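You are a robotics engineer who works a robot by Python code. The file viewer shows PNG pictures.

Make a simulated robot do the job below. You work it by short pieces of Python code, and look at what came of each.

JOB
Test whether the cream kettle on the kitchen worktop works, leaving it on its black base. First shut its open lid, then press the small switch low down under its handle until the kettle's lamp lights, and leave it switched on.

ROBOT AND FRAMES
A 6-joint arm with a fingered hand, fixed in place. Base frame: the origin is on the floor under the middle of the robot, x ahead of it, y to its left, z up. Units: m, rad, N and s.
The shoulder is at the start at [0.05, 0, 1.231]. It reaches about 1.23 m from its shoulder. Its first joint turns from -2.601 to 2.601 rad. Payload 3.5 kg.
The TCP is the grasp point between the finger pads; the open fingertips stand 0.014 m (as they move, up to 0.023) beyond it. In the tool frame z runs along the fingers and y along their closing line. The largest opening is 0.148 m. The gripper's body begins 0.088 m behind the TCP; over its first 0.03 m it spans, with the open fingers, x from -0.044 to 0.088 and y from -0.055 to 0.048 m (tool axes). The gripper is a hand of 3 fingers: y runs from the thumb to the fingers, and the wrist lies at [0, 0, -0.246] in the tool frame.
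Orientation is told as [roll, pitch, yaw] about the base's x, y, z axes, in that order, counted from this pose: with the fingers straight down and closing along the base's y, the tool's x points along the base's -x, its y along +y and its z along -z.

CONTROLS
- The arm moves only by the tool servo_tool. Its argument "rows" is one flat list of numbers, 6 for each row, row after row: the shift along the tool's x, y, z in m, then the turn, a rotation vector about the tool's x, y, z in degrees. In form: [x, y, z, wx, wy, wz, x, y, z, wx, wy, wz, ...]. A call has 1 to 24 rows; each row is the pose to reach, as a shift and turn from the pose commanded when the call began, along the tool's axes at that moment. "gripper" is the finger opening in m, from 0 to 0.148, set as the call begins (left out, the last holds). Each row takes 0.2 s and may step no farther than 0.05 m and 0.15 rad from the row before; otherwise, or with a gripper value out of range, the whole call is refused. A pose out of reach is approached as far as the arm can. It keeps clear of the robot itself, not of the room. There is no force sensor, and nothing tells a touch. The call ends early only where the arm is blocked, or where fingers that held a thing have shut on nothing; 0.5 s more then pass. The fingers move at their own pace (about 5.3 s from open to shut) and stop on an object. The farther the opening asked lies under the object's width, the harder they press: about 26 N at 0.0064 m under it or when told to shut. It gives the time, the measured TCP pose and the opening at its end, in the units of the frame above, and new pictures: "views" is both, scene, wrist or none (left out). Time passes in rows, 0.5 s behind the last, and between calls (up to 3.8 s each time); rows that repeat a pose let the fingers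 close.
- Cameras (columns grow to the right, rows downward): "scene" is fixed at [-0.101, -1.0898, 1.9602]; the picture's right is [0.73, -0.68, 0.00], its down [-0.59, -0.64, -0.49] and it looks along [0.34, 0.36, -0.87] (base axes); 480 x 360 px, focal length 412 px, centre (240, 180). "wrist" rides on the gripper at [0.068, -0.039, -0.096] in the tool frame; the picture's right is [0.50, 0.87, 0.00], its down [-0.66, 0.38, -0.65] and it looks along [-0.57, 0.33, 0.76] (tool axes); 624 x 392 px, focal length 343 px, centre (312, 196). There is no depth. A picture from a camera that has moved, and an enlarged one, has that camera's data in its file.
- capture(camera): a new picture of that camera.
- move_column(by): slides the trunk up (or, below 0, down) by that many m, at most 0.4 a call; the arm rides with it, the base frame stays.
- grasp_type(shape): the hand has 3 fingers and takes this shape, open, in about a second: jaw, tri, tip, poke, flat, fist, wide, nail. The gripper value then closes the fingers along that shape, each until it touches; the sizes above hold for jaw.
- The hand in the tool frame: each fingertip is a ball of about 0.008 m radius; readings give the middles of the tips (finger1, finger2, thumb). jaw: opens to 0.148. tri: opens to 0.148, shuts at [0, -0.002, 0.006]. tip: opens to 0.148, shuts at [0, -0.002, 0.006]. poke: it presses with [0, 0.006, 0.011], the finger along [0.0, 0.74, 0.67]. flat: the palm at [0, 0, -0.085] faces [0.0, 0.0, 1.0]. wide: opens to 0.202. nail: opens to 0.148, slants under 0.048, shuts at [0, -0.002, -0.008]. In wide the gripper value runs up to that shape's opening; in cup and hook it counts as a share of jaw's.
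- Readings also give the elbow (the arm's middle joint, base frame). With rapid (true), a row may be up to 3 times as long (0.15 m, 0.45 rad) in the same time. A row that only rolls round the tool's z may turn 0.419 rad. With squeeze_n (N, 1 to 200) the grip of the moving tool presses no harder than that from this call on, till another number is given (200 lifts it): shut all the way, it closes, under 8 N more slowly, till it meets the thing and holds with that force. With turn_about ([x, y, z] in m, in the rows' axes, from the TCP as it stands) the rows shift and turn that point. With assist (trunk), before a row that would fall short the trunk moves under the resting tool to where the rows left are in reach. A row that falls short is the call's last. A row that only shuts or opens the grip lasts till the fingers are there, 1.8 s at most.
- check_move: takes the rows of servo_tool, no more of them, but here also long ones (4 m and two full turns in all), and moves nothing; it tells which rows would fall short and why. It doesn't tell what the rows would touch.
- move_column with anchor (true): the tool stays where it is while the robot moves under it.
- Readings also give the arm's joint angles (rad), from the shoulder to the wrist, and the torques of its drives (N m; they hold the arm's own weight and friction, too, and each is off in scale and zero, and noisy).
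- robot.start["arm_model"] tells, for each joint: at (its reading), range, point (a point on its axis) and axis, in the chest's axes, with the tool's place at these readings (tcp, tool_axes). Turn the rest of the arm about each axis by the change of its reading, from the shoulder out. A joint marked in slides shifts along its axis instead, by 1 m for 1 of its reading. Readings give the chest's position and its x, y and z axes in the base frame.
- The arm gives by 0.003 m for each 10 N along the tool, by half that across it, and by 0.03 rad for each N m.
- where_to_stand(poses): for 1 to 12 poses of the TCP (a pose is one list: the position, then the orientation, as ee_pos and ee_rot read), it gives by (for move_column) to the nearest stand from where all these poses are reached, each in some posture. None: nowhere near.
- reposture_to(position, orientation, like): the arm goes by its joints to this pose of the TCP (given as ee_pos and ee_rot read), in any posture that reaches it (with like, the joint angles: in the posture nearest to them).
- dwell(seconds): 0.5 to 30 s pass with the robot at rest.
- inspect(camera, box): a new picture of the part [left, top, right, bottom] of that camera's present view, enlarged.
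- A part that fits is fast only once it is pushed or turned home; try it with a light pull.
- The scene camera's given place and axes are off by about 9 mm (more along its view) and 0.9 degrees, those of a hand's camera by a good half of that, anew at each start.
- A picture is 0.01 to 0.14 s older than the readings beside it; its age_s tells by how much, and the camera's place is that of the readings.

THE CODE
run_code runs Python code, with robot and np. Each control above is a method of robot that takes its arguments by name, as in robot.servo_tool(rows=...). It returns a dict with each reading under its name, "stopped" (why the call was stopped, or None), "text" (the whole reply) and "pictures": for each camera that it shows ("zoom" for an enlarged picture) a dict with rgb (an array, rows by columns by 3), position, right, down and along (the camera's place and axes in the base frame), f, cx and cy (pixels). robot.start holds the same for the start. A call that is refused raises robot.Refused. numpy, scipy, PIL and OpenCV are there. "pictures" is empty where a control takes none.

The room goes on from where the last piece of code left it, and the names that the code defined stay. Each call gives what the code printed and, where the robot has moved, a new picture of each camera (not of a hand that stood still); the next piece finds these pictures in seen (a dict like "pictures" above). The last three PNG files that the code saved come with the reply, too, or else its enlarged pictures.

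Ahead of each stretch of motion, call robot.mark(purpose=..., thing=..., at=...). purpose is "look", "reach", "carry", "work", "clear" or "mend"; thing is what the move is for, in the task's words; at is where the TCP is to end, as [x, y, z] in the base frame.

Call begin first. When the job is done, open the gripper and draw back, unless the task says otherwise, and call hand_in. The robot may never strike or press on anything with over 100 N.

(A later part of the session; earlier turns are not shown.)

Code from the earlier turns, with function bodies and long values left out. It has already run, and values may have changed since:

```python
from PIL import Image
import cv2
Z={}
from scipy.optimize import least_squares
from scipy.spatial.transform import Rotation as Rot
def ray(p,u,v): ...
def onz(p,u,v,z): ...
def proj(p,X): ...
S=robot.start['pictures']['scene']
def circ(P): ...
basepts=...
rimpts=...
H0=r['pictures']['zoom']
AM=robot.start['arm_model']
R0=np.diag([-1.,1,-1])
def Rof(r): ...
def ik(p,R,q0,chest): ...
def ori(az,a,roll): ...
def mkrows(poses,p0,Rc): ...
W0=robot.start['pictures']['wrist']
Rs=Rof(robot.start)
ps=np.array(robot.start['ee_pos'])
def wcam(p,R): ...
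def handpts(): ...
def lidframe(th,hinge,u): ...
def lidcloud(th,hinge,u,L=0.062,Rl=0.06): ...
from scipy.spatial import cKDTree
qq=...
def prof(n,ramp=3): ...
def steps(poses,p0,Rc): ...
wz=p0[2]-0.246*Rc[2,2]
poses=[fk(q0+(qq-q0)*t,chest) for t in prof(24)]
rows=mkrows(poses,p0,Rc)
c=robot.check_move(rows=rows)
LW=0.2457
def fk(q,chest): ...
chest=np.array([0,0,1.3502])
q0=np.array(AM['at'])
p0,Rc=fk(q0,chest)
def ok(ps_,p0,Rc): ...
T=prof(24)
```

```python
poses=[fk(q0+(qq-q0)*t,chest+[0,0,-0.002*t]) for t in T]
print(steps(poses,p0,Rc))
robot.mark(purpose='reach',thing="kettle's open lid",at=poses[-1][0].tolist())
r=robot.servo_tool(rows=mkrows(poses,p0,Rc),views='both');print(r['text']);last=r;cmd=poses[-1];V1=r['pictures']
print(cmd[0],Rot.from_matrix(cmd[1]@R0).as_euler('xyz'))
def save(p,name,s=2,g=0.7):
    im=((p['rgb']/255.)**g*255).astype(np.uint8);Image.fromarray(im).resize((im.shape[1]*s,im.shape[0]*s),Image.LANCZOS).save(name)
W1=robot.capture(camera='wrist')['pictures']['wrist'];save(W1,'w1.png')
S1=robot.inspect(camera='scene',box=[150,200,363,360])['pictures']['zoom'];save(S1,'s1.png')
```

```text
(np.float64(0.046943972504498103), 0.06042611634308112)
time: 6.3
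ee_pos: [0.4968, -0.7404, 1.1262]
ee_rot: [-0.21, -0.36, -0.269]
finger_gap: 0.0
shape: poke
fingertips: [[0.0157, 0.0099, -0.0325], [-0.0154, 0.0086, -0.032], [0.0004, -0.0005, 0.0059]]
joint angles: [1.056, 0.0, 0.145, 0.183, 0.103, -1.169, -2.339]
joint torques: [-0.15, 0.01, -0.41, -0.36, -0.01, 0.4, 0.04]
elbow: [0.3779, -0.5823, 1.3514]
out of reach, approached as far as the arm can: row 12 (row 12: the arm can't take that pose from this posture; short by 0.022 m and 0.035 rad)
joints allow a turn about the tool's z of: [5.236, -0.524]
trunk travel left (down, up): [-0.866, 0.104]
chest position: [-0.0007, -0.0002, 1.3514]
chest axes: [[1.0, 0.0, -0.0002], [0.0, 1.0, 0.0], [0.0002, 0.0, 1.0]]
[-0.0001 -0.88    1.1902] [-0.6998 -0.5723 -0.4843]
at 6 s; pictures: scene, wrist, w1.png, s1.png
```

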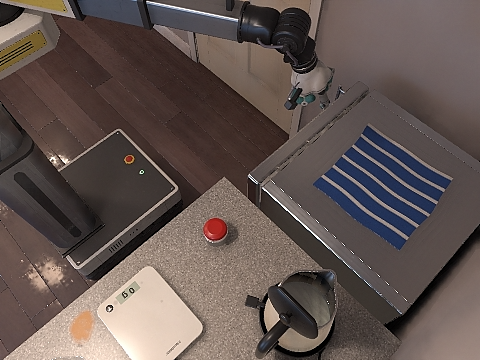

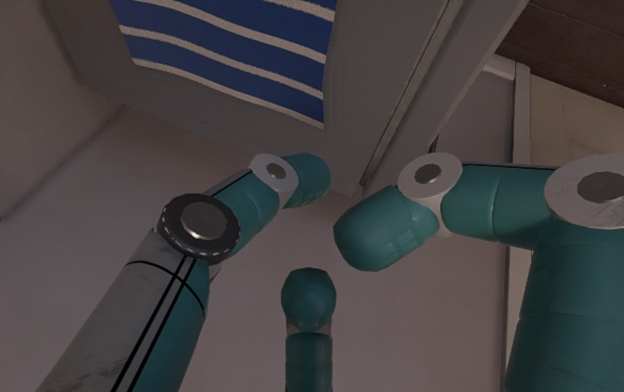

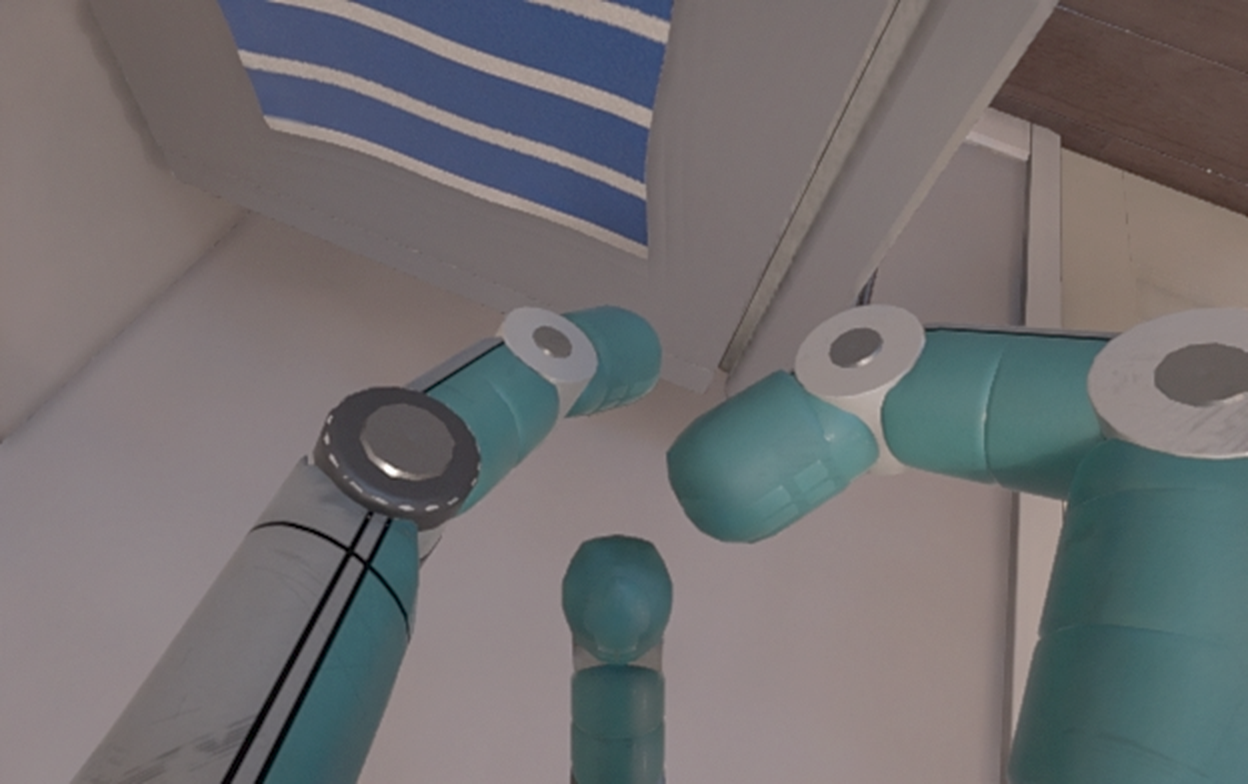

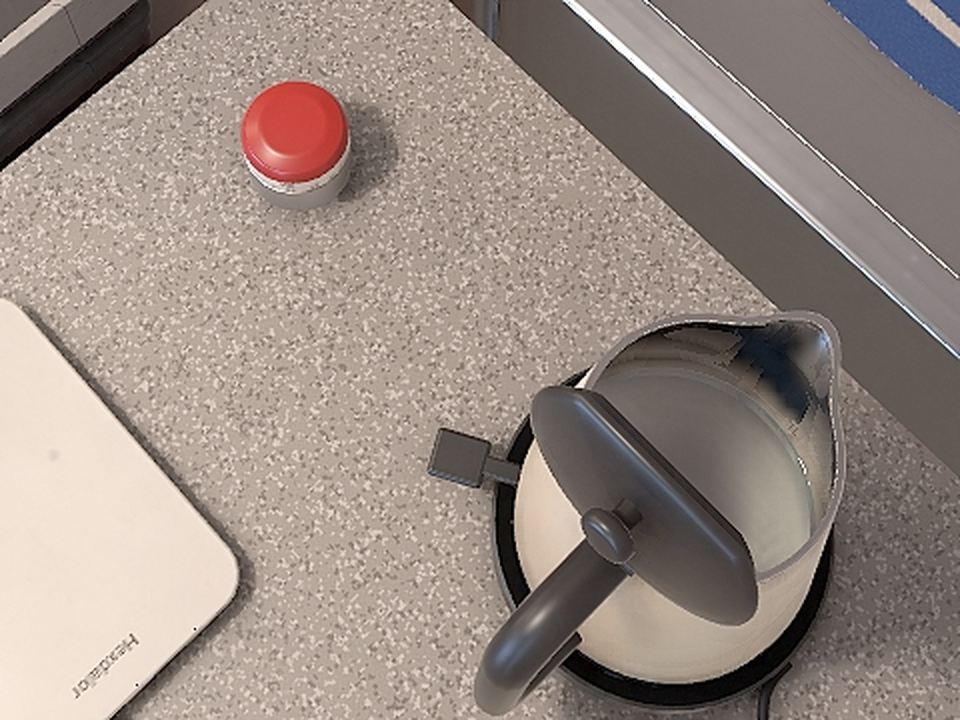

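```python
import time
def centre(poses,p0,Rc,verbose=True):
    out=[];dz=0.;log=[]
    for p,R in poses:
        f=lambda d: ok(out+[(p+[0,0,d],R)],p0,Rc)[0]
        st=None
        for d in (0,.001,-.001,.002,-.002,.003,-.003,.004,-.004):
            if f(dz+d): st=dz+d;break
        if st is None: print('no solution at row',len(out)+1);return None
        b=[]
        for sg in(1,-1):
            lo,hi=0,0.0064
            for _ in range(4):
                m=(lo+hi)/2
                if f(st+sg*m): lo=m
                else: hi=m
            b.append(st+sg*(lo+hi)/2)
        dz=sum(b)/2;log.append((round(b[1]*1000,1),round(b[0]*1000,1)));out.append((p+[0,0,dz],R))
    if verbose: print(log)
    return out
p0=np.array(last['ee_pos']);Rc=Rof(last)
chest=np.array([0,0,p0[2]-LW*Rc[2,2]]);print(chest)
q0,e=ik(p0,Rc,last['joint angles'],chest);print(q0,e)
raw=[fk(q0+(qq-q0)*t,chest) for t in prof(14)]
t0=time.time();poses=centre(raw,p0,Rc);print(time.time()-t0,steps(poses,p0,Rc))
def tri(obs):
    A=np.zeros((3,3));b=np.zeros(3)
    for p,u,v in obs:
        d=ray(p,u,v);M=np.eye(3)-np.outer(d,d);A+=M;b+=M@p['position']
    X=np.linalg.solve(A,b);return X,[round(float(np.linalg.norm(np.cross(X-p['position'],ray(p,u,v)))),4) for p,u,v in obs]
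print(tri([(S,1105/3,370/3),(W1,647/2,257/2)]),tri([(S,1359/3,537/3),(W1,268/2,126/2)]))
```

```text
[0.     0.     1.3511]
[ 1.0553  0.      0.1643  0.1643  0.1051 -1.1691 -2.3401] 2.522981823460668e-13
[(-4.2, 1.4), (-5.2, 0.4), (-5.0, 1.0), (-5.8, 0.2), (-4.6, 1.4), (-5.0, 1.0), (-5.8, 0.6), (-6.8, -0.4), (-6.2, 0.2), (-6.8, -0.4), (-7.0, -0.6), (-8.0, -1.2), (-8.8, -2.0), (-9.6, -2.4)]
11.004910469055176 (np.float64(0.04508085083379575), 0.05843998754663113)
(array([ 0.7558, -0.7774,  0.8647]), [0.0202, 0.0202]) (array([ 0.7714, -1.081 ,  0.8688]), [0.021, 0.021])
at 6 s; pictures: scene, wrist
```

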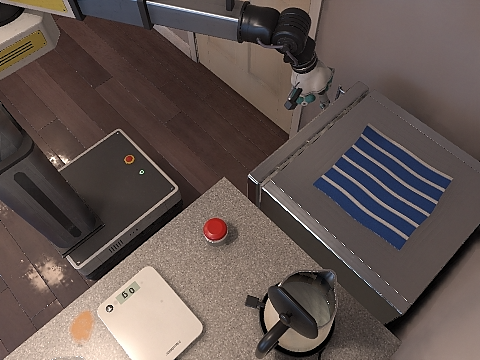

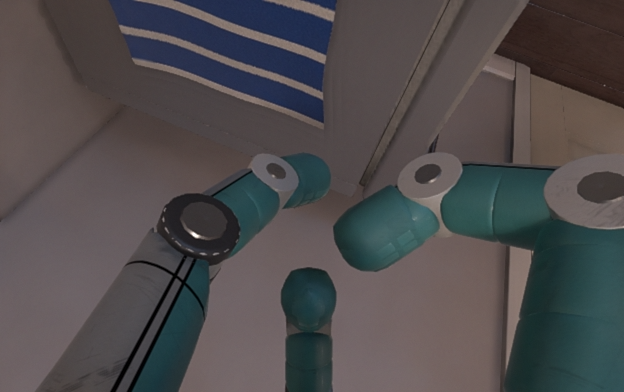

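```python
KEY='fingertips at the last pose, as now bent (base frame)'
def getcmd():
    f=lambda v: np.array(robot.check_move(rows=list(map(float,v))+[0,0,0])[KEY])
    M=np.array([(f(2*e)-f(-2*e)).mean(0)/4 for e in np.eye(3)]).T
    U,_,Vt=np.linalg.svd(M);R=U@Vt
    return (f(np.zeros(3))-np.array(last['fingertips'])@R.T).mean(0),R
pc,Rcc=getcmd();print(pc,p0,Rot.from_matrix(Rcc@Rc.T).as_rotvec())
H1=robot.inspect(camera='scene',box=[270,60,350,120])['pictures']['zoom']
def overlay(p,name,pts=(),lines=(),s=2,g=0.7):
    im=((p['rgb']/255.)**g*255).astype(np.uint8);im=np.array(Image.fromarray(im).resize((im.shape[1]*s,im.shape[0]*s),Image.LANCZOS))
    for X in pts:
        for u,v in proj(p,X)*s: cv2.drawMarker(im,(int(u),int(v)),(255,0,0),cv2.MARKER_CROSS,12,1)
    for L in lines: cv2.polylines(im,[(proj(p,L)*s).astype(np.int32)],False,(0,255,0),1,cv2.LINE_AA)
    Image.fromarray(im).save(name)
tips1=p0+np.array(last['fingertips'])@Rc.T
overlay(H1,'h1.png',[tips1,W1['position']]);print(proj(H1,tips1)*2)
tips0=ps+np.array(robot.start['fingertips'])@Rs.T;print(proj(H0,tips0)*2,proj(H0,W0['position'])*2)
print({k:v for k,v in W1.items() if k!='rgb'},wcam(p0,Rc))
```

```text
Traceback (most recent call last):
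  File "code15", line 7, in <module>
    pc,Rcc=getcmd();print(pc,p0,Rot.from_matrix(Rcc@Rc.T).as_rotvec())
           ~~~~~~^^
  File "code15", line 4, in getcmd
    M=np.array([(f(2*e)-f(-2*e)).mean(0)/4 for e in np.eye(3)]).T
                 ~^^^^^
  File "code15", line 3, in <lambda>
    f=lambda v: np.array(robot.check_move(rows=list(map(float,v))+[0,0,0])[KEY])
                         ~~~~~~~~~~~~~~~~^^^^^^^^^^^^^^^^^^^^^^^^^^^^^^^^^
Refused: 2.0 is not a number from -1.5 to 1.5
at 6 s; pictures: none, as the robot has not moved
```

```python
def getcmd():
    f=lambda v: np.array(robot.check_move(rows=list(map(float,v))+[0,0,0])[KEY])
    M=np.array([(f(1.4*e)-f(-1.4*e)).mean(0)/2.8 for e in np.eye(3)]).T
    U,_,Vt=np.linalg.svd(M);R=U@Vt
    return (f(np.zeros(3))-np.array(last['fingertips'])@R.T).mean(0),R
pc,Rcc=getcmd();print(pc,p0,Rot.from_matrix(Rcc@Rc.T).as_rotvec())
H1=robot.inspect(camera='scene',box=[270,60,350,120])['pictures']['zoom']
def overlay(p,name,pts=(),lines=(),s=2,g=0.7):
    im=((p['rgb']/255.)**g*255).astype(np.uint8);im=np.array(Image.fromarray(im).resize((im.shape[1]*s,im.shape[0]*s),Image.LANCZOS))
    for X in pts:
        for u,v in proj(p,X)*s: cv2.drawMarker(im,(int(u),int(v)),(255,0,0),cv2.MARKER_CROSS,12,1)
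    for L in lines: cv2.polylines(im,[(proj(p,L)*s).astype(np.int32)],False,(0,255,0),1,cv2.LINE_AA)
    Image.fromarray(im).save(name)
tips1=p0+np.array(last['fingertips'])@Rc.T
overlay(H1,'h1.png',[tips1,W1['position']]);print(proj(H1,tips1)*2)
tips0=ps+np.array(robot.start['fingertips'])@Rs.T;print(proj(H0,tips0)*2,proj(H0,W0['position'])*2)
print({k:v for k,v in W1.items() if k!='rgb'},wcam(p0,Rc))
```

```text
[ 0.4946 -0.7417  1.1298] [ 0.4968 -0.7404  1.1262] [-0.0049  0.0024 -0.0017]
[[450.0242 582.9343]
 [579.6446 503.6531]
 [583.2554 680.085 ]]
[[220.4237 514.8695]
 [565.4184 279.9543]
 [715.6697 618.9481]] [[477.1511 357.7981]]
{'position': array([ 0.3959, -0.7322,  1.1981]), 'right': array([-0.1629,  0.9238, -0.3464]), 'down': array([0.537 , 0.3776, 0.7544]), 'along': array([ 0.8277, -0.0631, -0.5576]), 'f': 342.6, 'cx': 312.0, 'cy': 196.0, 'age_s': 0.047} {'right': array([-0.1653,  0.924 , -0.3448]), 'down': array([0.5363, 0.3776, 0.7549]), 'along': array([ 0.8277, -0.0601, -0.5579]), 'position': array([ 0.3959, -0.7325,  1.1989]), 'f': 342.6, 'cx': 312, 'cy': 196}
at 6 s; pictures: scene, wrist, h1.png
```

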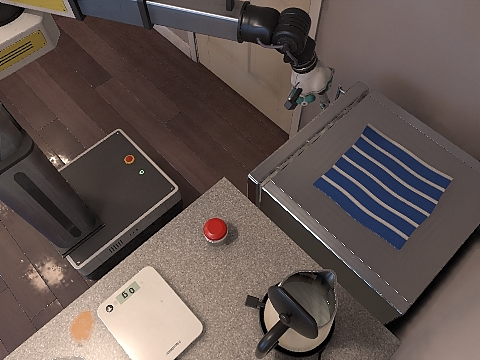

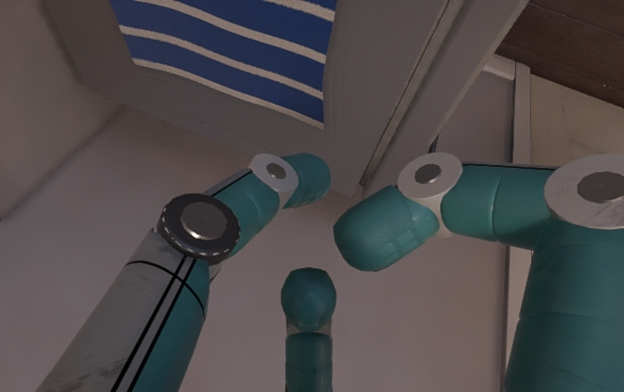

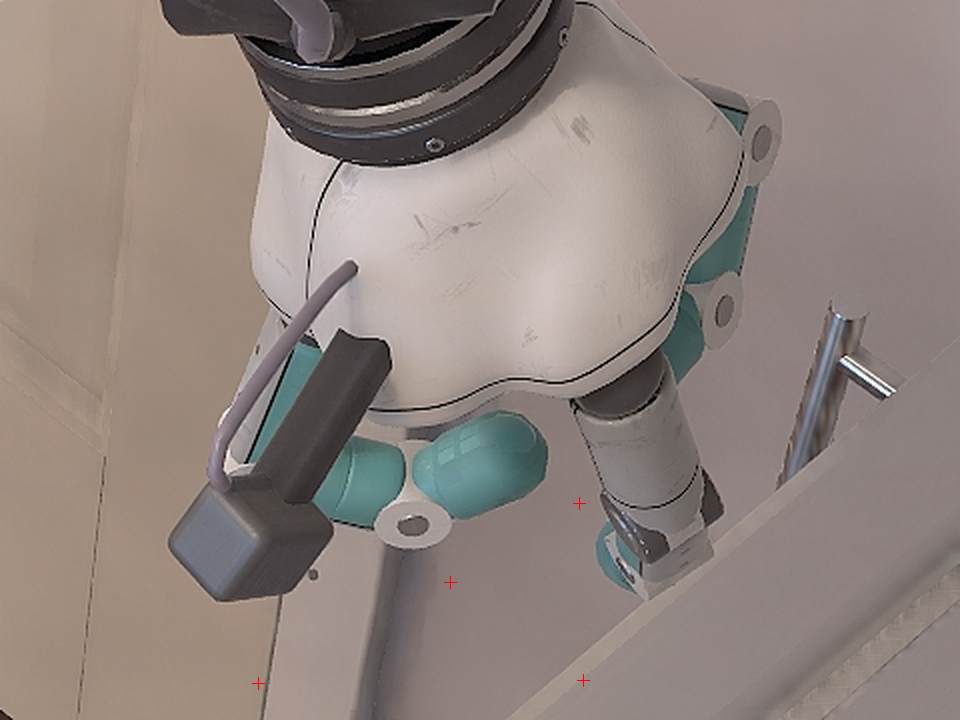

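```python
def corr(p,x):
    M=Rot.from_rotvec(x[3:6]).as_matrix();c=dict(p);c['position']=p['position']+x[:3]
    for k in('right','down','along'): c[k]=M@p[k]
    return c
sobs=[(H0,W0['position'],528,214),(H0,tips0[0],246,378),(H0,tips0[2],757,478),(H1,W1['position'],313,575),(H1,tips1[0],508,452),(H1,tips1[2],635,553)]
def fres(x):
    r=[(proj(corr(p,x),X)[0]*2-[u,v])/10 for p,X,u,v in sobs]
    return np.r_[np.concatenate(r),x[:3]/0.009,x[3:]/0.0157]
xs=least_squares(fres,np.zeros(6)).x;print(xs,fres(xs))
for zb in(0.87,0.92,0.97):
    print(zb,circ([onz(corr(Z[n],xs),u/2,v/2,zb) for n,u,v in basepts]),[onz(corr(S,xs),u/3,v/3,zb-0.02) for u,v in[(673,531),(1205,1027),(10,1078)]])
Sc=corr(S,xs)
print(tri([(Sc,1105/3,370/3),(W1,647/2,257/2)]),tri([(Sc,1359/3,537/3),(W1,268/2,126/2)]))
```

```text
[-0.001   0.0074 -0.003  -0.0126  0.0227 -0.0042] [-0.9987  0.181   1.0502  0.0532  0.2081  0.2203 -0.0331 -1.1954 -0.4808  0.6241  0.2491  0.2464 -0.1094  0.8191 -0.3296 -0.8043  1.4427 -0.2672]
0.87 (array([ 0.1238, -1.04  ]), np.float64(0.09679200693732037), np.float64(0.0011916892684501607)) [array([ 0.2688, -0.6045,  0.85  ]), array([ 0.275 , -1.2612,  0.85  ]), array([-0.4761, -0.6091,  0.85  ])]
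0.92 (array([ 0.1134, -1.042 ]), np.float64(0.09234070895522542), np.float64(0.0011368855278890144)) [array([ 0.2521, -0.6261,  0.9   ]), array([ 0.258 , -1.2532,  0.9   ]), array([-0.4592, -0.6305,  0.9   ])]
0.97 (array([ 0.1031, -1.0439]), np.float64(0.08788941097312433), np.float64(0.0010820817873366945)) [array([ 0.2353, -0.6477,  0.95  ]), array([ 0.241 , -1.2451,  0.95  ]), array([-0.4423, -0.6518,  0.95  ])]
(array([ 0.7419, -0.7828,  0.8536]), [0.0017, 0.0017]) (array([ 0.7624, -1.0883,  0.8533]), [0.0032, 0.0032])
at 6 s; pictures: none, as the robot has not moved
```

```python
p0,Rc=getcmd()
chest=np.array([0,0,1.351])
R=ori(-85,40,45);qq,e=ik(np.r_[-0.025,-0.885,chest[2]+LW*R[2,2]],R,qq,chest)
q0,e=ik(p0,Rc,last['joint angles'],np.array([0,0,p0[2]-LW*Rc[2,2]]))
raw=[fk(q0+(qq-q0)*t,chest) for t in prof(15)]
poses=centre(raw,p0,Rc);print(steps(poses,p0,Rc),ok(poses,p0,Rc))
assert ok(poses,p0,Rc)[0]
robot.mark(purpose='reach',thing="kettle's open lid",at=poses[-1][0].tolist())
r=robot.servo_tool(rows=mkrows(poses,p0,Rc));print(r['text']);last=r;cmd=poses[-1]
print(cmd[0],Rot.from_matrix(cmd[1]@R0).as_euler('xyz'))
W2=robot.capture(camera='wrist')['pictures']['wrist'];save(W2,'w2.png')
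S2=robot.inspect(camera='scene',box=[130,200,343,360])['pictures']['zoom'];save(S2,'s2.png')
```

```text
[(-0.6, 5.0), (-1.6, 4.0), (-1.0, 4.6), (-1.6, 4.0), (-0.6, 5.4), (-1.0, 5.0), (-1.4, 4.6), (-2.2, 3.8), (-1.8, 4.6), (-2.4, 4.0), (-2.6, 4.2), (-3.4, 3.4), (-4.2, 2.6), (-5.4, 1.4), (-5.0, 1.8)]
(np.float64(0.04375839536260181), 0.05461520852059923) (True, 'every row is in reach')
time: 9.8
ee_pos: [-0.026, -0.8837, 1.1931]
ee_rot: [-0.695, -0.571, -0.489]
finger_gap: 0.0
shape: poke
fingertips: [[0.0157, 0.0099, -0.0325], [-0.0154, 0.0086, -0.032], [0.0004, -0.0005, 0.0059]]
joint angles: [1.702, 0.0, 0.115, 0.148, 0.251, -0.73, -2.684]
joint torques: [-0.29, 0.07, -0.19, -0.18, 0.07, 0.73, 0.03]
elbow: [-0.0291, -0.5995, 1.3506]
joints allow a turn about the tool's z of: [5.585, -0.175]
trunk travel left (down, up): [-0.866, 0.104]
chest position: [-0.0009, -0.0003, 1.3513]
chest axes: [[1.0, 0.0, 0.0], [0.0, 1.0, 0.0001], [0.0, -0.0001, 1.0]]
[-0.025  -0.885   1.1915] [-0.7002 -0.5724 -0.484 ]
at 10 s; pictures: scene, wrist, w2.png, s2.png
```

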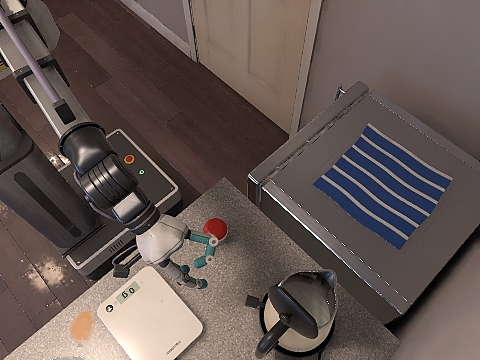

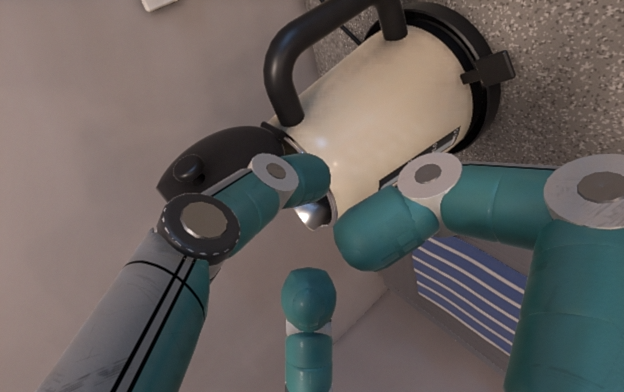

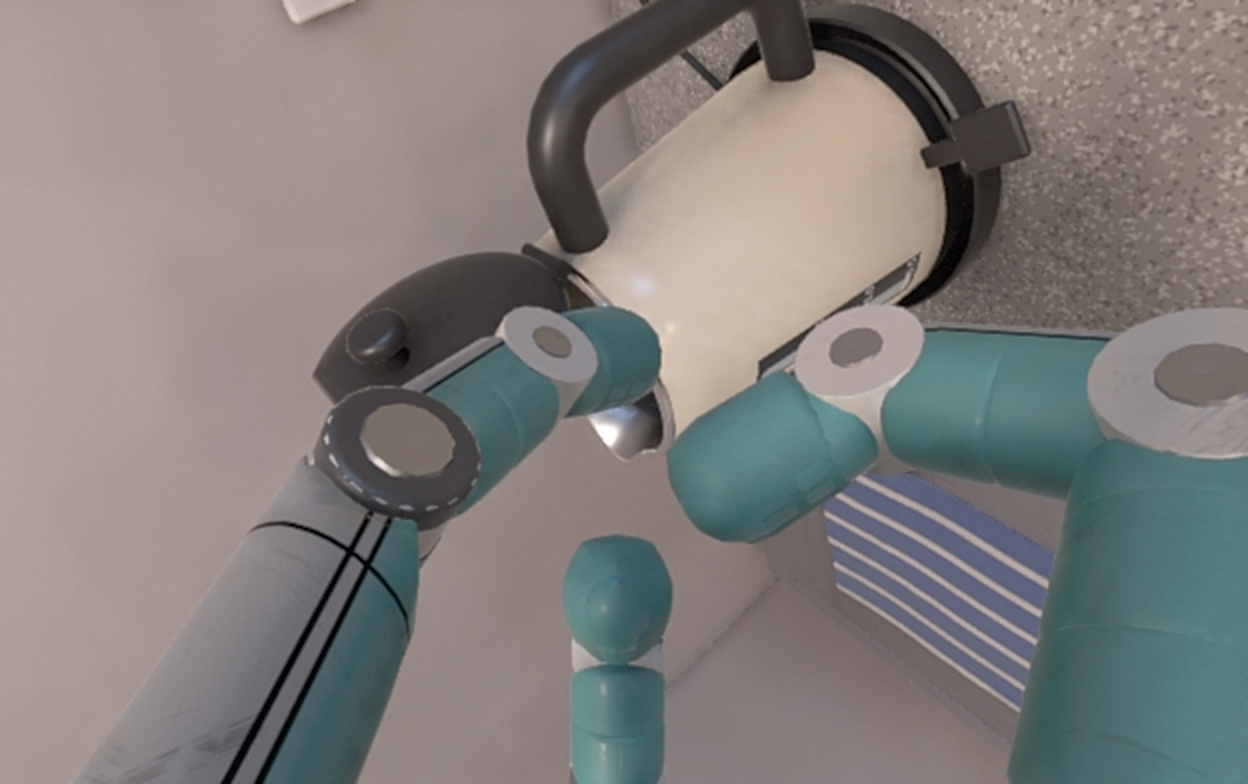

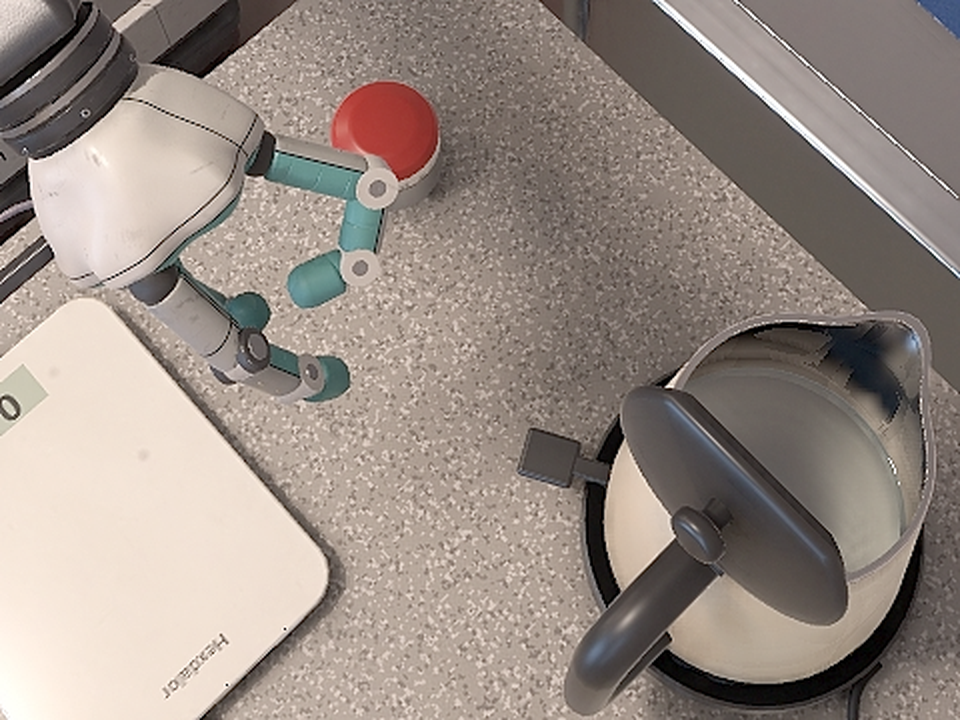

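```python
W2a=robot.inspect(camera='wrist',box=[140,90,332,210])['pictures']['zoom'];save(W2a,'w2a.png',g=0.55)
W2b=robot.inspect(camera='wrist',box=[340,0,540,126])['pictures']['zoom'];save(W2b,'w2b.png',g=0.55)
H2=robot.inspect(camera='scene',box=[110,215,230,305])['pictures']['zoom']
p2=np.array(last['ee_pos']);R2=Rof(last);tips2=p2+np.array(last['fingertips'])@R2.T
overlay(corr(H2,xs),'h2.png',[tips2,W2['position']],s=3)
print(proj(corr(H2,xs),np.r_[tips2,[W2['position']]])*3, proj(W2,tips2)*2)
```

```text
[[ 890.4679  634.2727]
 [1043.5478  566.9469]
 [1100.1627  810.5196]
 [ 285.9789  693.6806]] [[754.7587 471.0046]
 [629.6835 580.7698]
 [629.0259 345.703 ]]
at 10 s; pictures: w2a.png, w2b.png, h2.png
```

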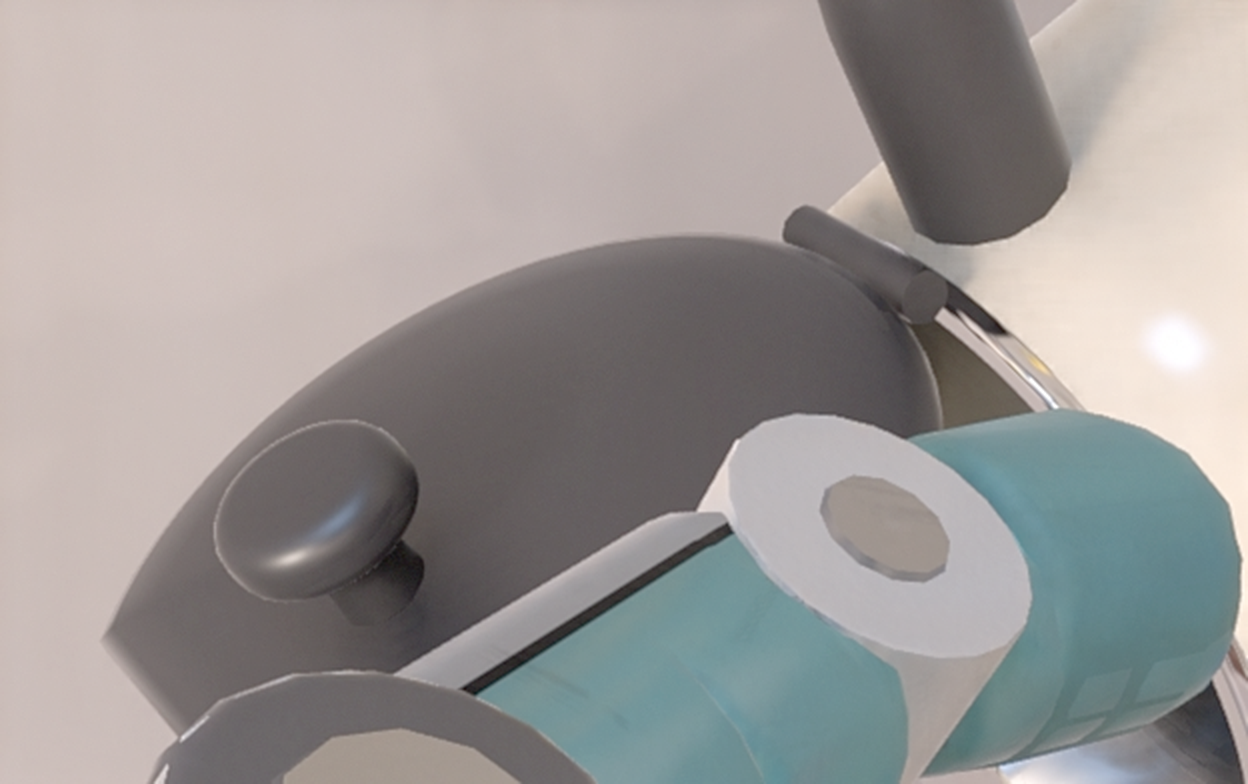

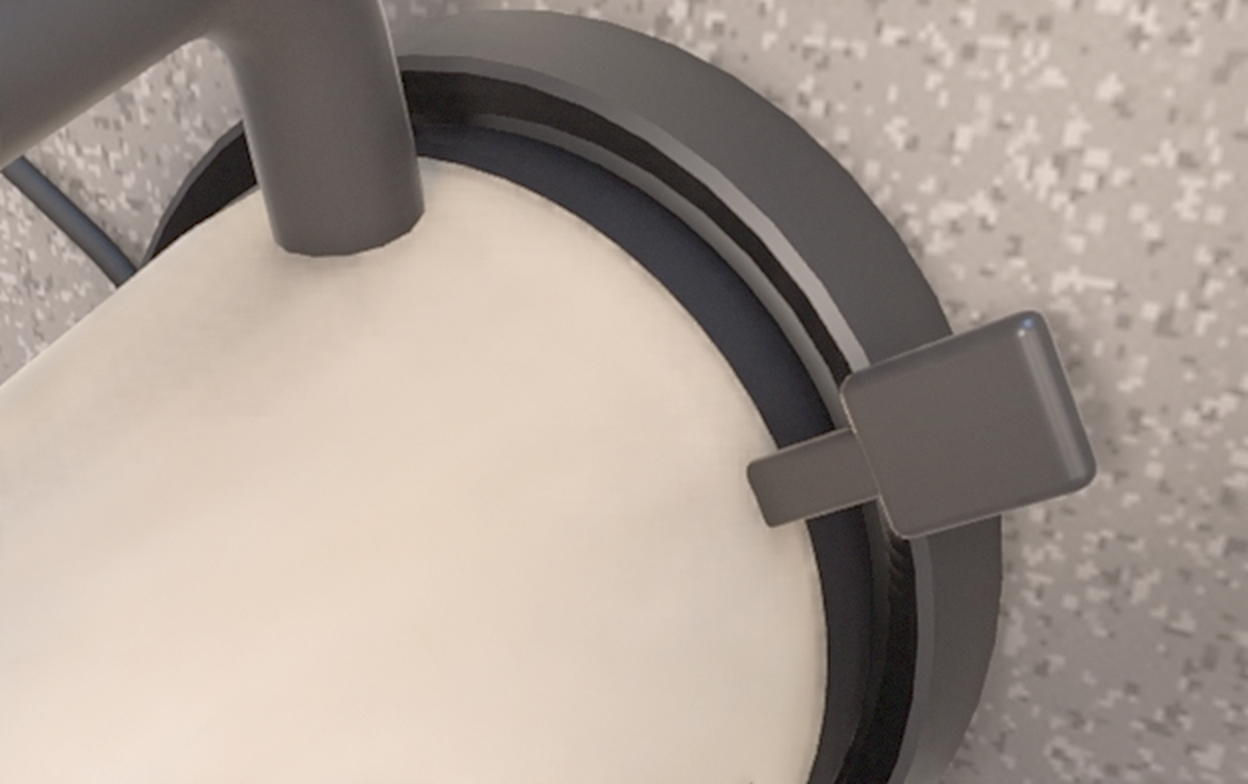

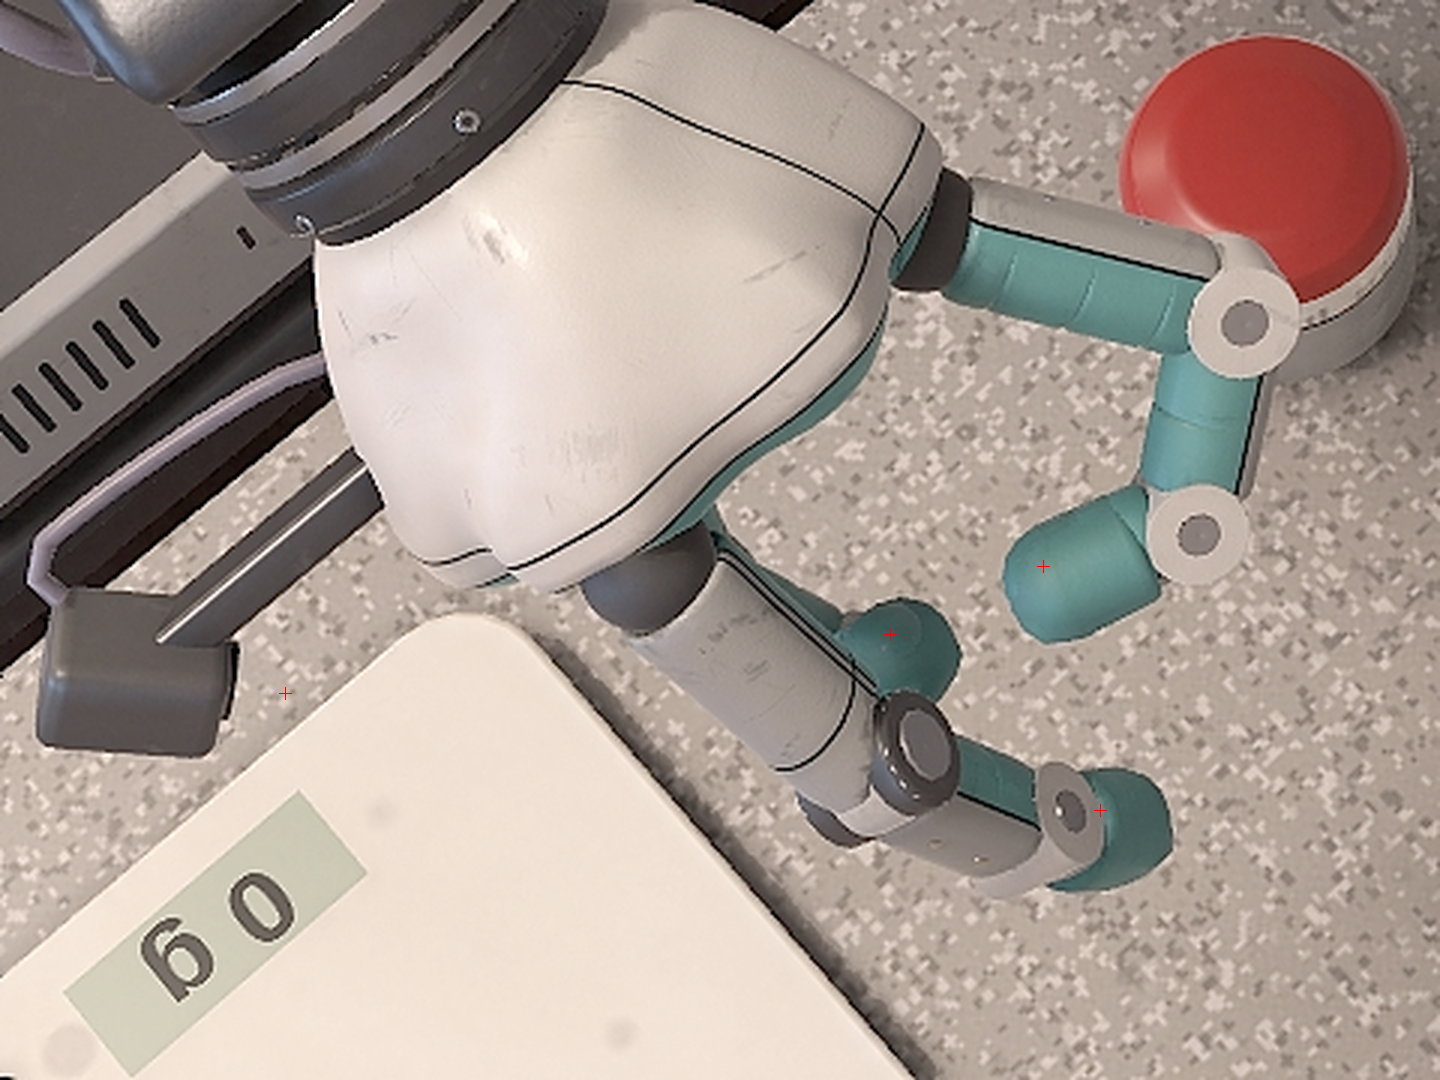

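```python
def wcorr(p,x):
    B=np.array([p['right'],p['down'],p['along']]).T
    return corr(p,np.r_[B@x[:3],B@x[3:6]])
sk=[(p,X,u/2,v/2,5) for p,X,u,v in sobs]+[(H2,tips2[i],u/3,v/3,3) for i,(u,v) in enumerate([(908,652),(1058,582),(1122,826)])]
wk=[(wcam(p2,R2),tips2[i],u/2,v/2,3) for i,(u,v) in enumerate([(745,468),(617,590),(612,358)])]
com={'knob':[(Z['a'],599/2,466/2),(W2a,317/2,510/2)],'pin':[(Z['a'],661/2,573/2),(W2a,803/2,227/2)],
 'po+':[(Z['a'],152/2,180/2),(W2b,1093/2,482/2)],'pi+':[(Z['a'],291/2,217/2),(W2b,900/2,540/2)],'pi-':[(Z['a'],258/2,341/2),(W2b,840/2,380/2)],'po-':[(Z['a'],117/2,300/2),(W2b,1035/2,310/2)],
 't1':[(S,1105/3,370/3),(W1,647/2,257/2)],'t2':[(S,1359/3,537/3),(W1,268/2,126/2),(W2,838/2,590/2)]}
def pts(x): return {k:tri([(corr(o[0][0],x[:6]),*o[0][1:])]+[(wcorr(w[0],x[6:]),*w[1:]) for w in o[1:]]) for k,o in com.items()}
def fres(x):
    r=[(proj(corr(p,x[:6]),X)[0]-[u,v])/s for p,X,u,v,s in sk]+[(proj(wcorr(p,x[6:]),X)[0]-[u,v])/s for p,X,u,v,s in wk]
    P=pts(x)
    for k,o in com.items():
        for i,(p,u,v) in enumerate(o):
            c=corr(p,x[:6]) if i==0 else wcorr(p,x[6:])
            r.append(np.cross(P[k][0]-c['position'],ray(c,u,v))/(0.003 if k[0]=='t' else 0.0007))
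    return np.r_[np.concatenate(r),x[:3]/0.01,x[3:6]/0.0157,x[6:9]/0.005,x[9:]/0.009]
sol=least_squares(fres,np.r_[xs,np.zeros(6)]);xb=sol.x;print(xb,np.abs(sol.fun).max())
P=pts(xb)
for k in P: print(k,P[k])
SC=lambda p:corr(p,xb[:6]);WC=lambda p:wcorr(p,xb[6:])
zr=P['pin'][0][2]-0.003
cr=circ([onz(SC(Z[n]),u/2,v/2,zr) for n,u,v in rimpts]);print('rim',cr,'spout',onz(SC(Z['c']),770/2,135/2,zr),'handle',onz(SC(Z['b']),155/2,700/2,zr-0.04))
print('near pin',onz(WC(W2a),925/2,297/2,P['pin'][0][2]))
for zb in(0.92,0.94,0.96): print(zb,circ([onz(SC(Z[n]),u/2,v/2,zb) for n,u,v in basepts]),circ([onz(WC(W2b),u/2,v/2,zb) for u,v in[(410,57),(520,66),(640,120),(740,195),(820,290),(868,360),(933,600),(925,740),(200,160)]]))
```

```text
[ 0.0023  0.0069 -0.0041 -0.0061  0.0285 -0.01    0.0017 -0.0001  0.0004  0.0062 -0.0008 -0.003 ] 1.8170604939681432
knob (array([ 0.0361, -1.0372,  1.2025]), [0.0002, 0.0002])
pin (array([ 0.0458, -1.0503,  1.1262]), [0.0007, 0.0007])
po+ (array([ 0.0568, -0.9218,  0.9508]), [0.0001, 0.0001])
pi+ (array([ 0.0715, -0.9465,  0.9515]), [0.0001, 0.0001])
pi- (array([ 0.0499, -0.959 ,  0.9507]), [0.0002, 0.0002])
po- (array([ 0.0355, -0.9338,  0.9502]), [0.0001, 0.0001])
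t1 (array([ 0.7367, -0.7825,  0.8544]), [0.0018, 0.0018])
t2 (array([ 0.7562, -1.0863,  0.8535]), [0.0016, 0.0017, 0.0002])
rim (array([ 0.1099, -1.0373]), np.float64(0.05973132136776146), np.float64(0.0003631037657093397)) spout [ 0.191  -1.0373  1.1232] handle [-0.0341 -1.0446  1.0832]
near pin [ 0.0472 -1.0224  1.1262]
0.92 (array([ 0.1106, -1.0371]), np.float64(0.09219854188906233), np.float64(0.0011301152010497334)) (array([ 0.1193, -1.0477]), np.float64(0.0949560211322109), np.float64(0.0005011579728824295))
0.94 (array([ 0.1066, -1.038 ]), np.float64(0.0904187958887758), np.float64(0.0011083001271110365)) (array([ 0.1051, -1.0325]), np.float64(0.08898655064672999), np.float64(0.0004696523590991264))
0.96 (array([ 0.1025, -1.0388]), np.float64(0.08863904988846028), np.float64(0.0010864850531604048)) (array([ 0.0909, -1.0172]), np.float64(0.08301708016124378), np.float64(0.00043814674532048625))
at 10 s; pictures: none, as the robot has not moved
```

```python
hinge=np.array([0.0465,-1.037,1.126]);u=np.array([1.,0,0]);knob=P['knob'][0]
so=[('a',392,140),('a',400,105),('a',440,72),('b',880,400),('b',860,455),('b',810,468),('b',700,435),('b',600,370),('a',420,250),('a',470,340),('a',525,412)]
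wo=[(150,550),(270,415),(400,320),(550,257),(700,235),(800,247),(900,320),(940,400)]
def ring(x,n0=0,Rl=None,N=720):
    th,hx,hy,hz,L,R_=x;e,s,n=lidframe(th,None,u);ph=np.linspace(0,2*np.pi,N)[:,None];Rl=R_ if Rl is None else Rl
    return np.array([hx,hy,hz])+e*(L+Rl*np.cos(ph))+s*Rl*np.sin(ph)+n*n0
def dray(c,uu,vv,C):
    return np.linalg.norm(np.cross(C-c['position'],ray(c,uu,vv)),axis=1).min()
def fl(x):
    C=ring(x,0.002,N=4000)
    return np.r_[[dray(SC(Z[n]),a/2,b/2,C) for n,a,b in so],[dray(WC(W2a),a/2,b/2,C) for a,b in wo],(x[1:4]-hinge),(x[4]-0.0634)]*1000
s_=least_squares(fl,[1.25,*hinge,0.0634,0.06],x_scale=[1,.05,.05,.05,.05,.05]);xl=s_.x;print(np.degrees(xl[0]),xl,s_.fun)
e,s,n=lidframe(xl[0],None,u);print('knob in lid frame',(knob-hinge)@e,(knob-hinge)@n)
print('neck base',tri([(SC(Z['a']),662/2,402/2),(WC(W2a),383/2,590/2)]))
ph=np.linspace(0,2*np.pi,100);rimc=np.c_[0.11+0.06*np.cos(ph),-1.0373+0.06*np.sin(ph),0*ph+1.123]
overlay(WC(W2a),'o1.png',[knob,hinge],[ring(xl,0.002),rimc]);overlay(SC(S2),'o2.png',[knob,hinge],[ring(xl,0.002),rimc],s=3)
```

```text
80.56999536099016 [ 1.4062  0.0471 -1.0372  1.1256  0.0631  0.0597] [ 0.2943  0.6115  0.0654  0.3725  0.2176  0.7371  0.1943  0.0382  0.1399  0.2093  0.2182  0.3028  0.4278  0.5472  0.0193  0.4045  0.0137  0.0555
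  1.0714  0.6083 -0.2166 -0.3972 -0.292 ]
knob in lid frame 0.07376899341333483 0.02275353888348933
neck base (array([ 0.0499, -1.0372,  1.2007]), [0.0, 0.0])
at 10 s; pictures: o1.png, o2.png
```

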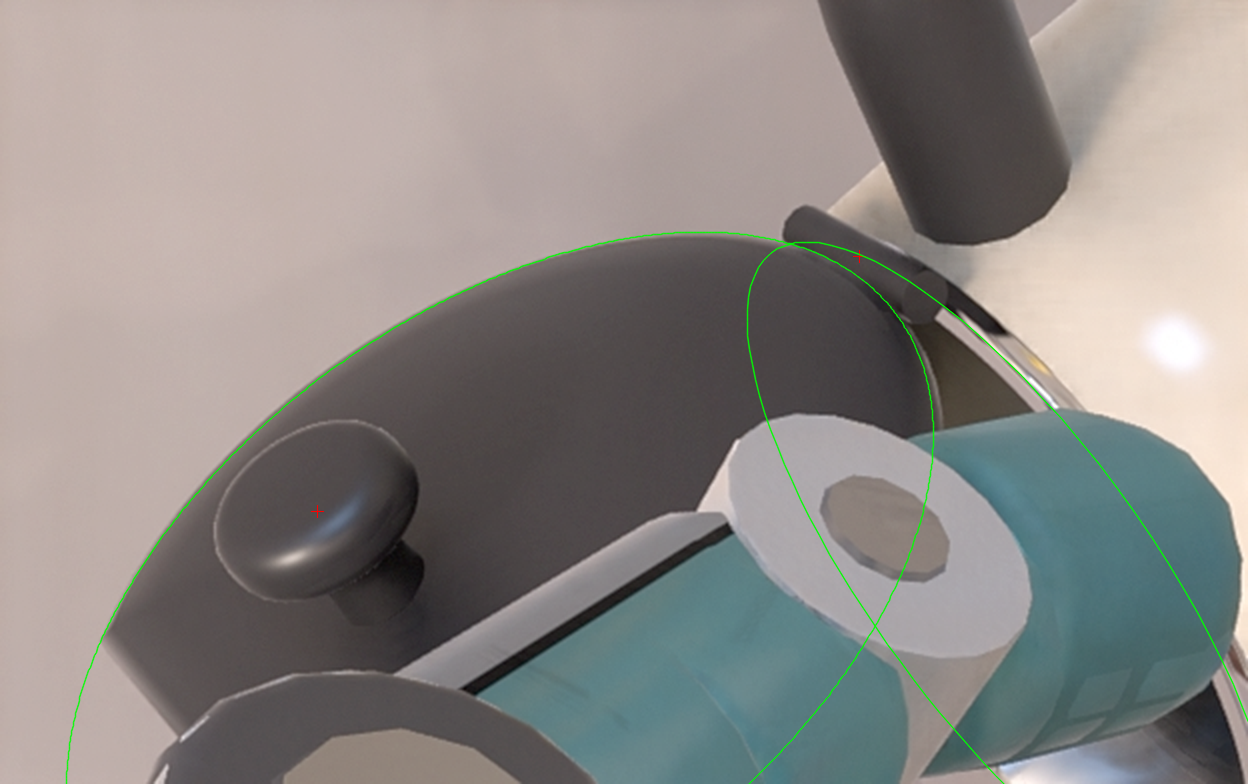

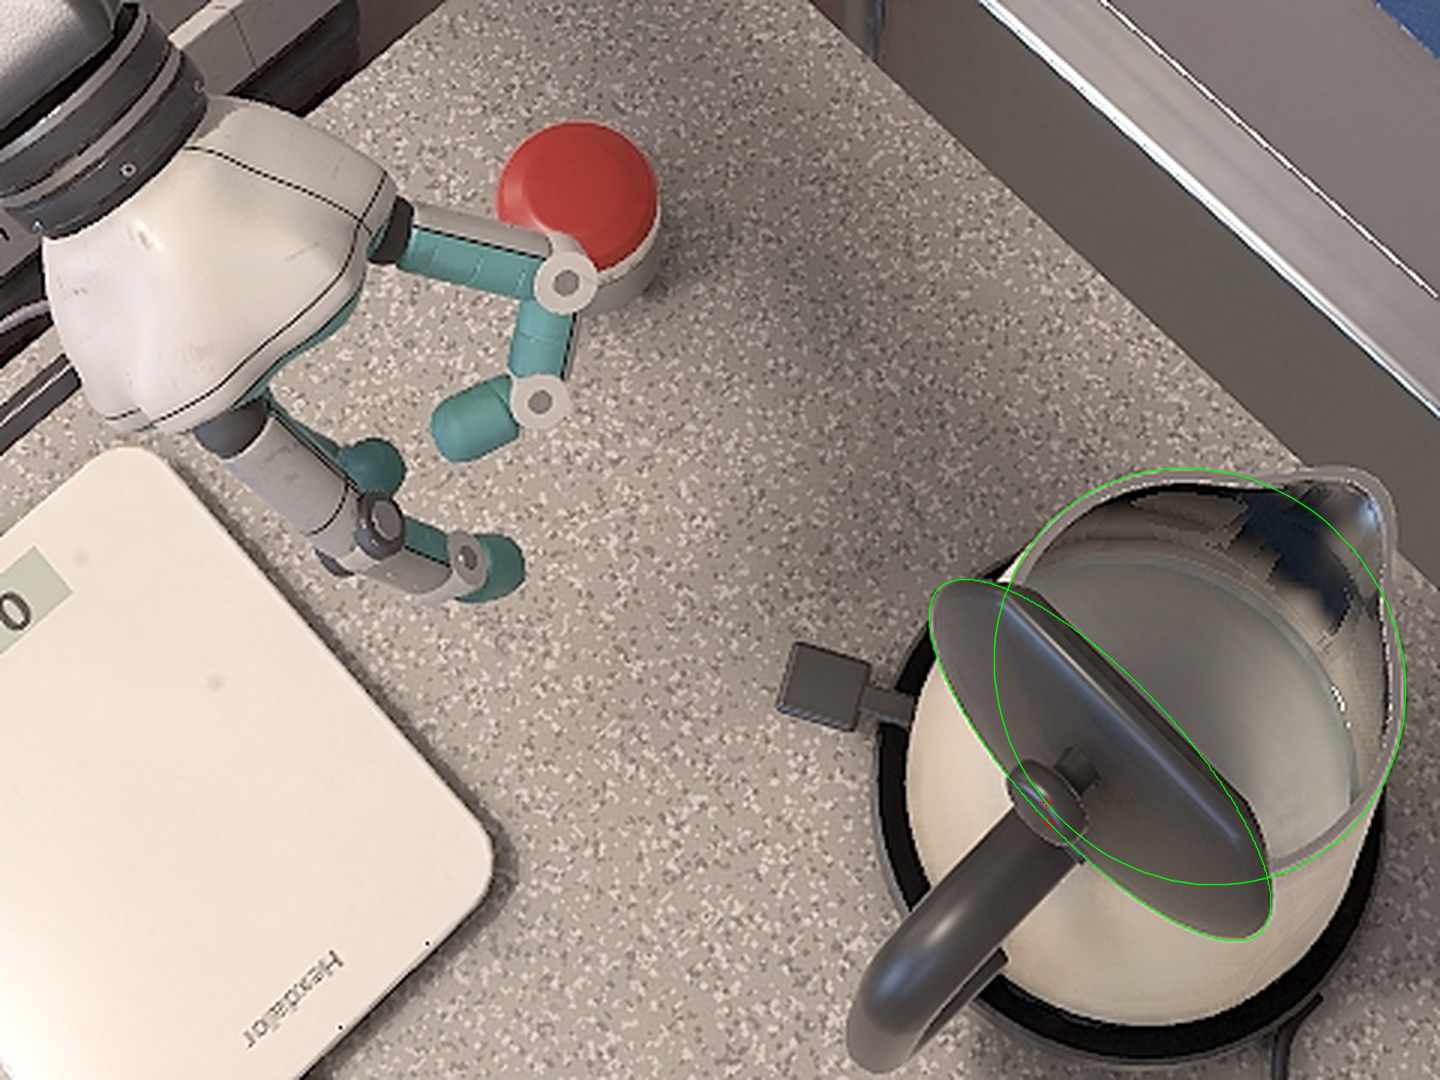

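```python
def onplane(c,uu,vv,nt,off):
    o=R2.T@(c['position']-p2);d=R2.T@ray(c,uu,vv);nt=np.array(nt);nt=nt*np.sign(o@nt);X=o+d*(off-o@nt)/(d@nt);return X-nt*off
fj=[onplane(SC(H2),a/3,b/3,[.5,.866,0],0.011) for a,b in[(1199,536),(1245,323)]];tj=[onplane(SC(H2),a/3,b/3,[1,0,0],0.012) for a,b in[(1070,810),(922,745)]]
print(fj,tj)
TIP=np.array(last['fingertips'][2])
def handpts():
    P_=[];Rr=[]
    def chain(pts,rs):
        for (a,b),(ra,rb) in zip(zip(pts[:-1],pts[1:]),zip(rs[:-1],rs[1:])):
            for t in np.linspace(0,1,4): P_.append(np.array(a)*(1-t)+np.array(b)*t);Rr.append(ra*(1-t)+rb*t)
    for s in(1,-1):
        m=np.array([-s,1,1]);chain([(s*.016,.009,-.032),fj[0]*m,fj[1]*m,(s*.033,.019,-.088)],[.0095,.012,.013,.012])
    chain([tj[0],tj[1],(0,-.037,-.088)],[.012,.014,.012])
    chain([(0,0,-.125),(0,0,-.246)],[.052,.06]); P_.append(np.array([.083,-.048,-.115]));Rr.append(.021)
    return np.array(P_),np.array(Rr)
HP,HR=handpts()
def pose_tip(tip,az,roll,wz):
    a=40.
    for _ in range(5):
        R=ori(az,a,roll);p=tip-R@TIP;a=np.degrees(np.arcsin((wz-p[2])/LW))
    R=ori(az,a,roll);return tip-R@TIP,R,a
def tipat(th,nn=0.036,ee=0.074):
    e,s,n=lidframe(np.radians(th),None,u);return hinge+e*ee+n*nn
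for az,roll in[(-70,55),(-60,70),(-60,85),(-50,80),(-50,95),(-40,90)]:
    res=[]
    for th in(80,60,40,20,0):
        p,R,a=pose_tip(tipat(th),az,roll,1.351)
        d=(cKDTree(lidcloud(np.radians(th),hinge,u)).query(p+HP@R.T)[0]-HR).min()
        q_,_=ik(p,R,[1.6,0,.15,.15,0,-1,-2.7],chest)
        res.append((round(a),round(d*1000),round(q_[6],2),round(q_[2],3)))
    print(az,roll,[tuple(map(float,x)) for x in res],R@[0,.74,.67])
```

```text
[array([-0.0342,  0.0197, -0.0279]), array([-0.0568,  0.0328, -0.0497])] [array([-0.    , -0.0216, -0.0138]), array([-0.    , -0.0363, -0.0434])]
-70 55 [(35.0, -3.0, -2.89, 0.205), (35.0, 12.0, -2.86, 0.203), (37.0, 21.0, -2.79, 0.204), (41.0, 17.0, -2.7, 0.21), (49.0, 16.0, -2.61, 0.22)] [ 0.6119  0.0912 -0.7834]
-60 70 [(35.0, 7.0, -2.86, 0.214), (35.0, 23.0, -2.84, 0.212), (37.0, 20.0, -2.78, 0.212), (41.0, 17.0, -2.69, 0.217), (49.0, 17.0, -2.59, 0.227)] [ 0.7285  0.1289 -0.6702]
-60 85 [(35.0, 13.0, -2.6, 0.214), (35.0, 20.0, -2.58, 0.212), (36.0, 17.0, -2.52, 0.212), (41.0, 16.0, -2.43, 0.217), (49.0, 19.0, -2.33, 0.227)] [ 0.8357  0.0269 -0.5453]
-50 80 [(35.0, 15.0, -2.87, 0.227), (35.0, 28.0, -2.85, 0.224), (36.0, 23.0, -2.8, 0.224), (41.0, 19.0, -2.72, 0.227), (49.0, 18.0, -2.63, 0.235)] [ 0.781   0.203  -0.5877]
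-50 95 [(35.0, 20.0, -2.6, 0.227), (35.0, 24.0, -2.59, 0.224), (36.0, 20.0, -2.54, 0.224), (41.0, 20.0, -2.46, 0.227), (49.0, 21.0, -2.36, 0.235)] [ 0.8807  0.0973 -0.4599]
-40 90 [(35.0, 21.0, -2.84, 0.242), (35.0, 32.0, -2.82, 0.239), (36.0, 26.0, -2.78, 0.238), (41.0, 21.0, -2.72, 0.24), (49.0, 20.0, -2.63, 0.246)] [ 0.8151  0.2821 -0.5026]
at 10 s; pictures: none, as the robot has not moved
```

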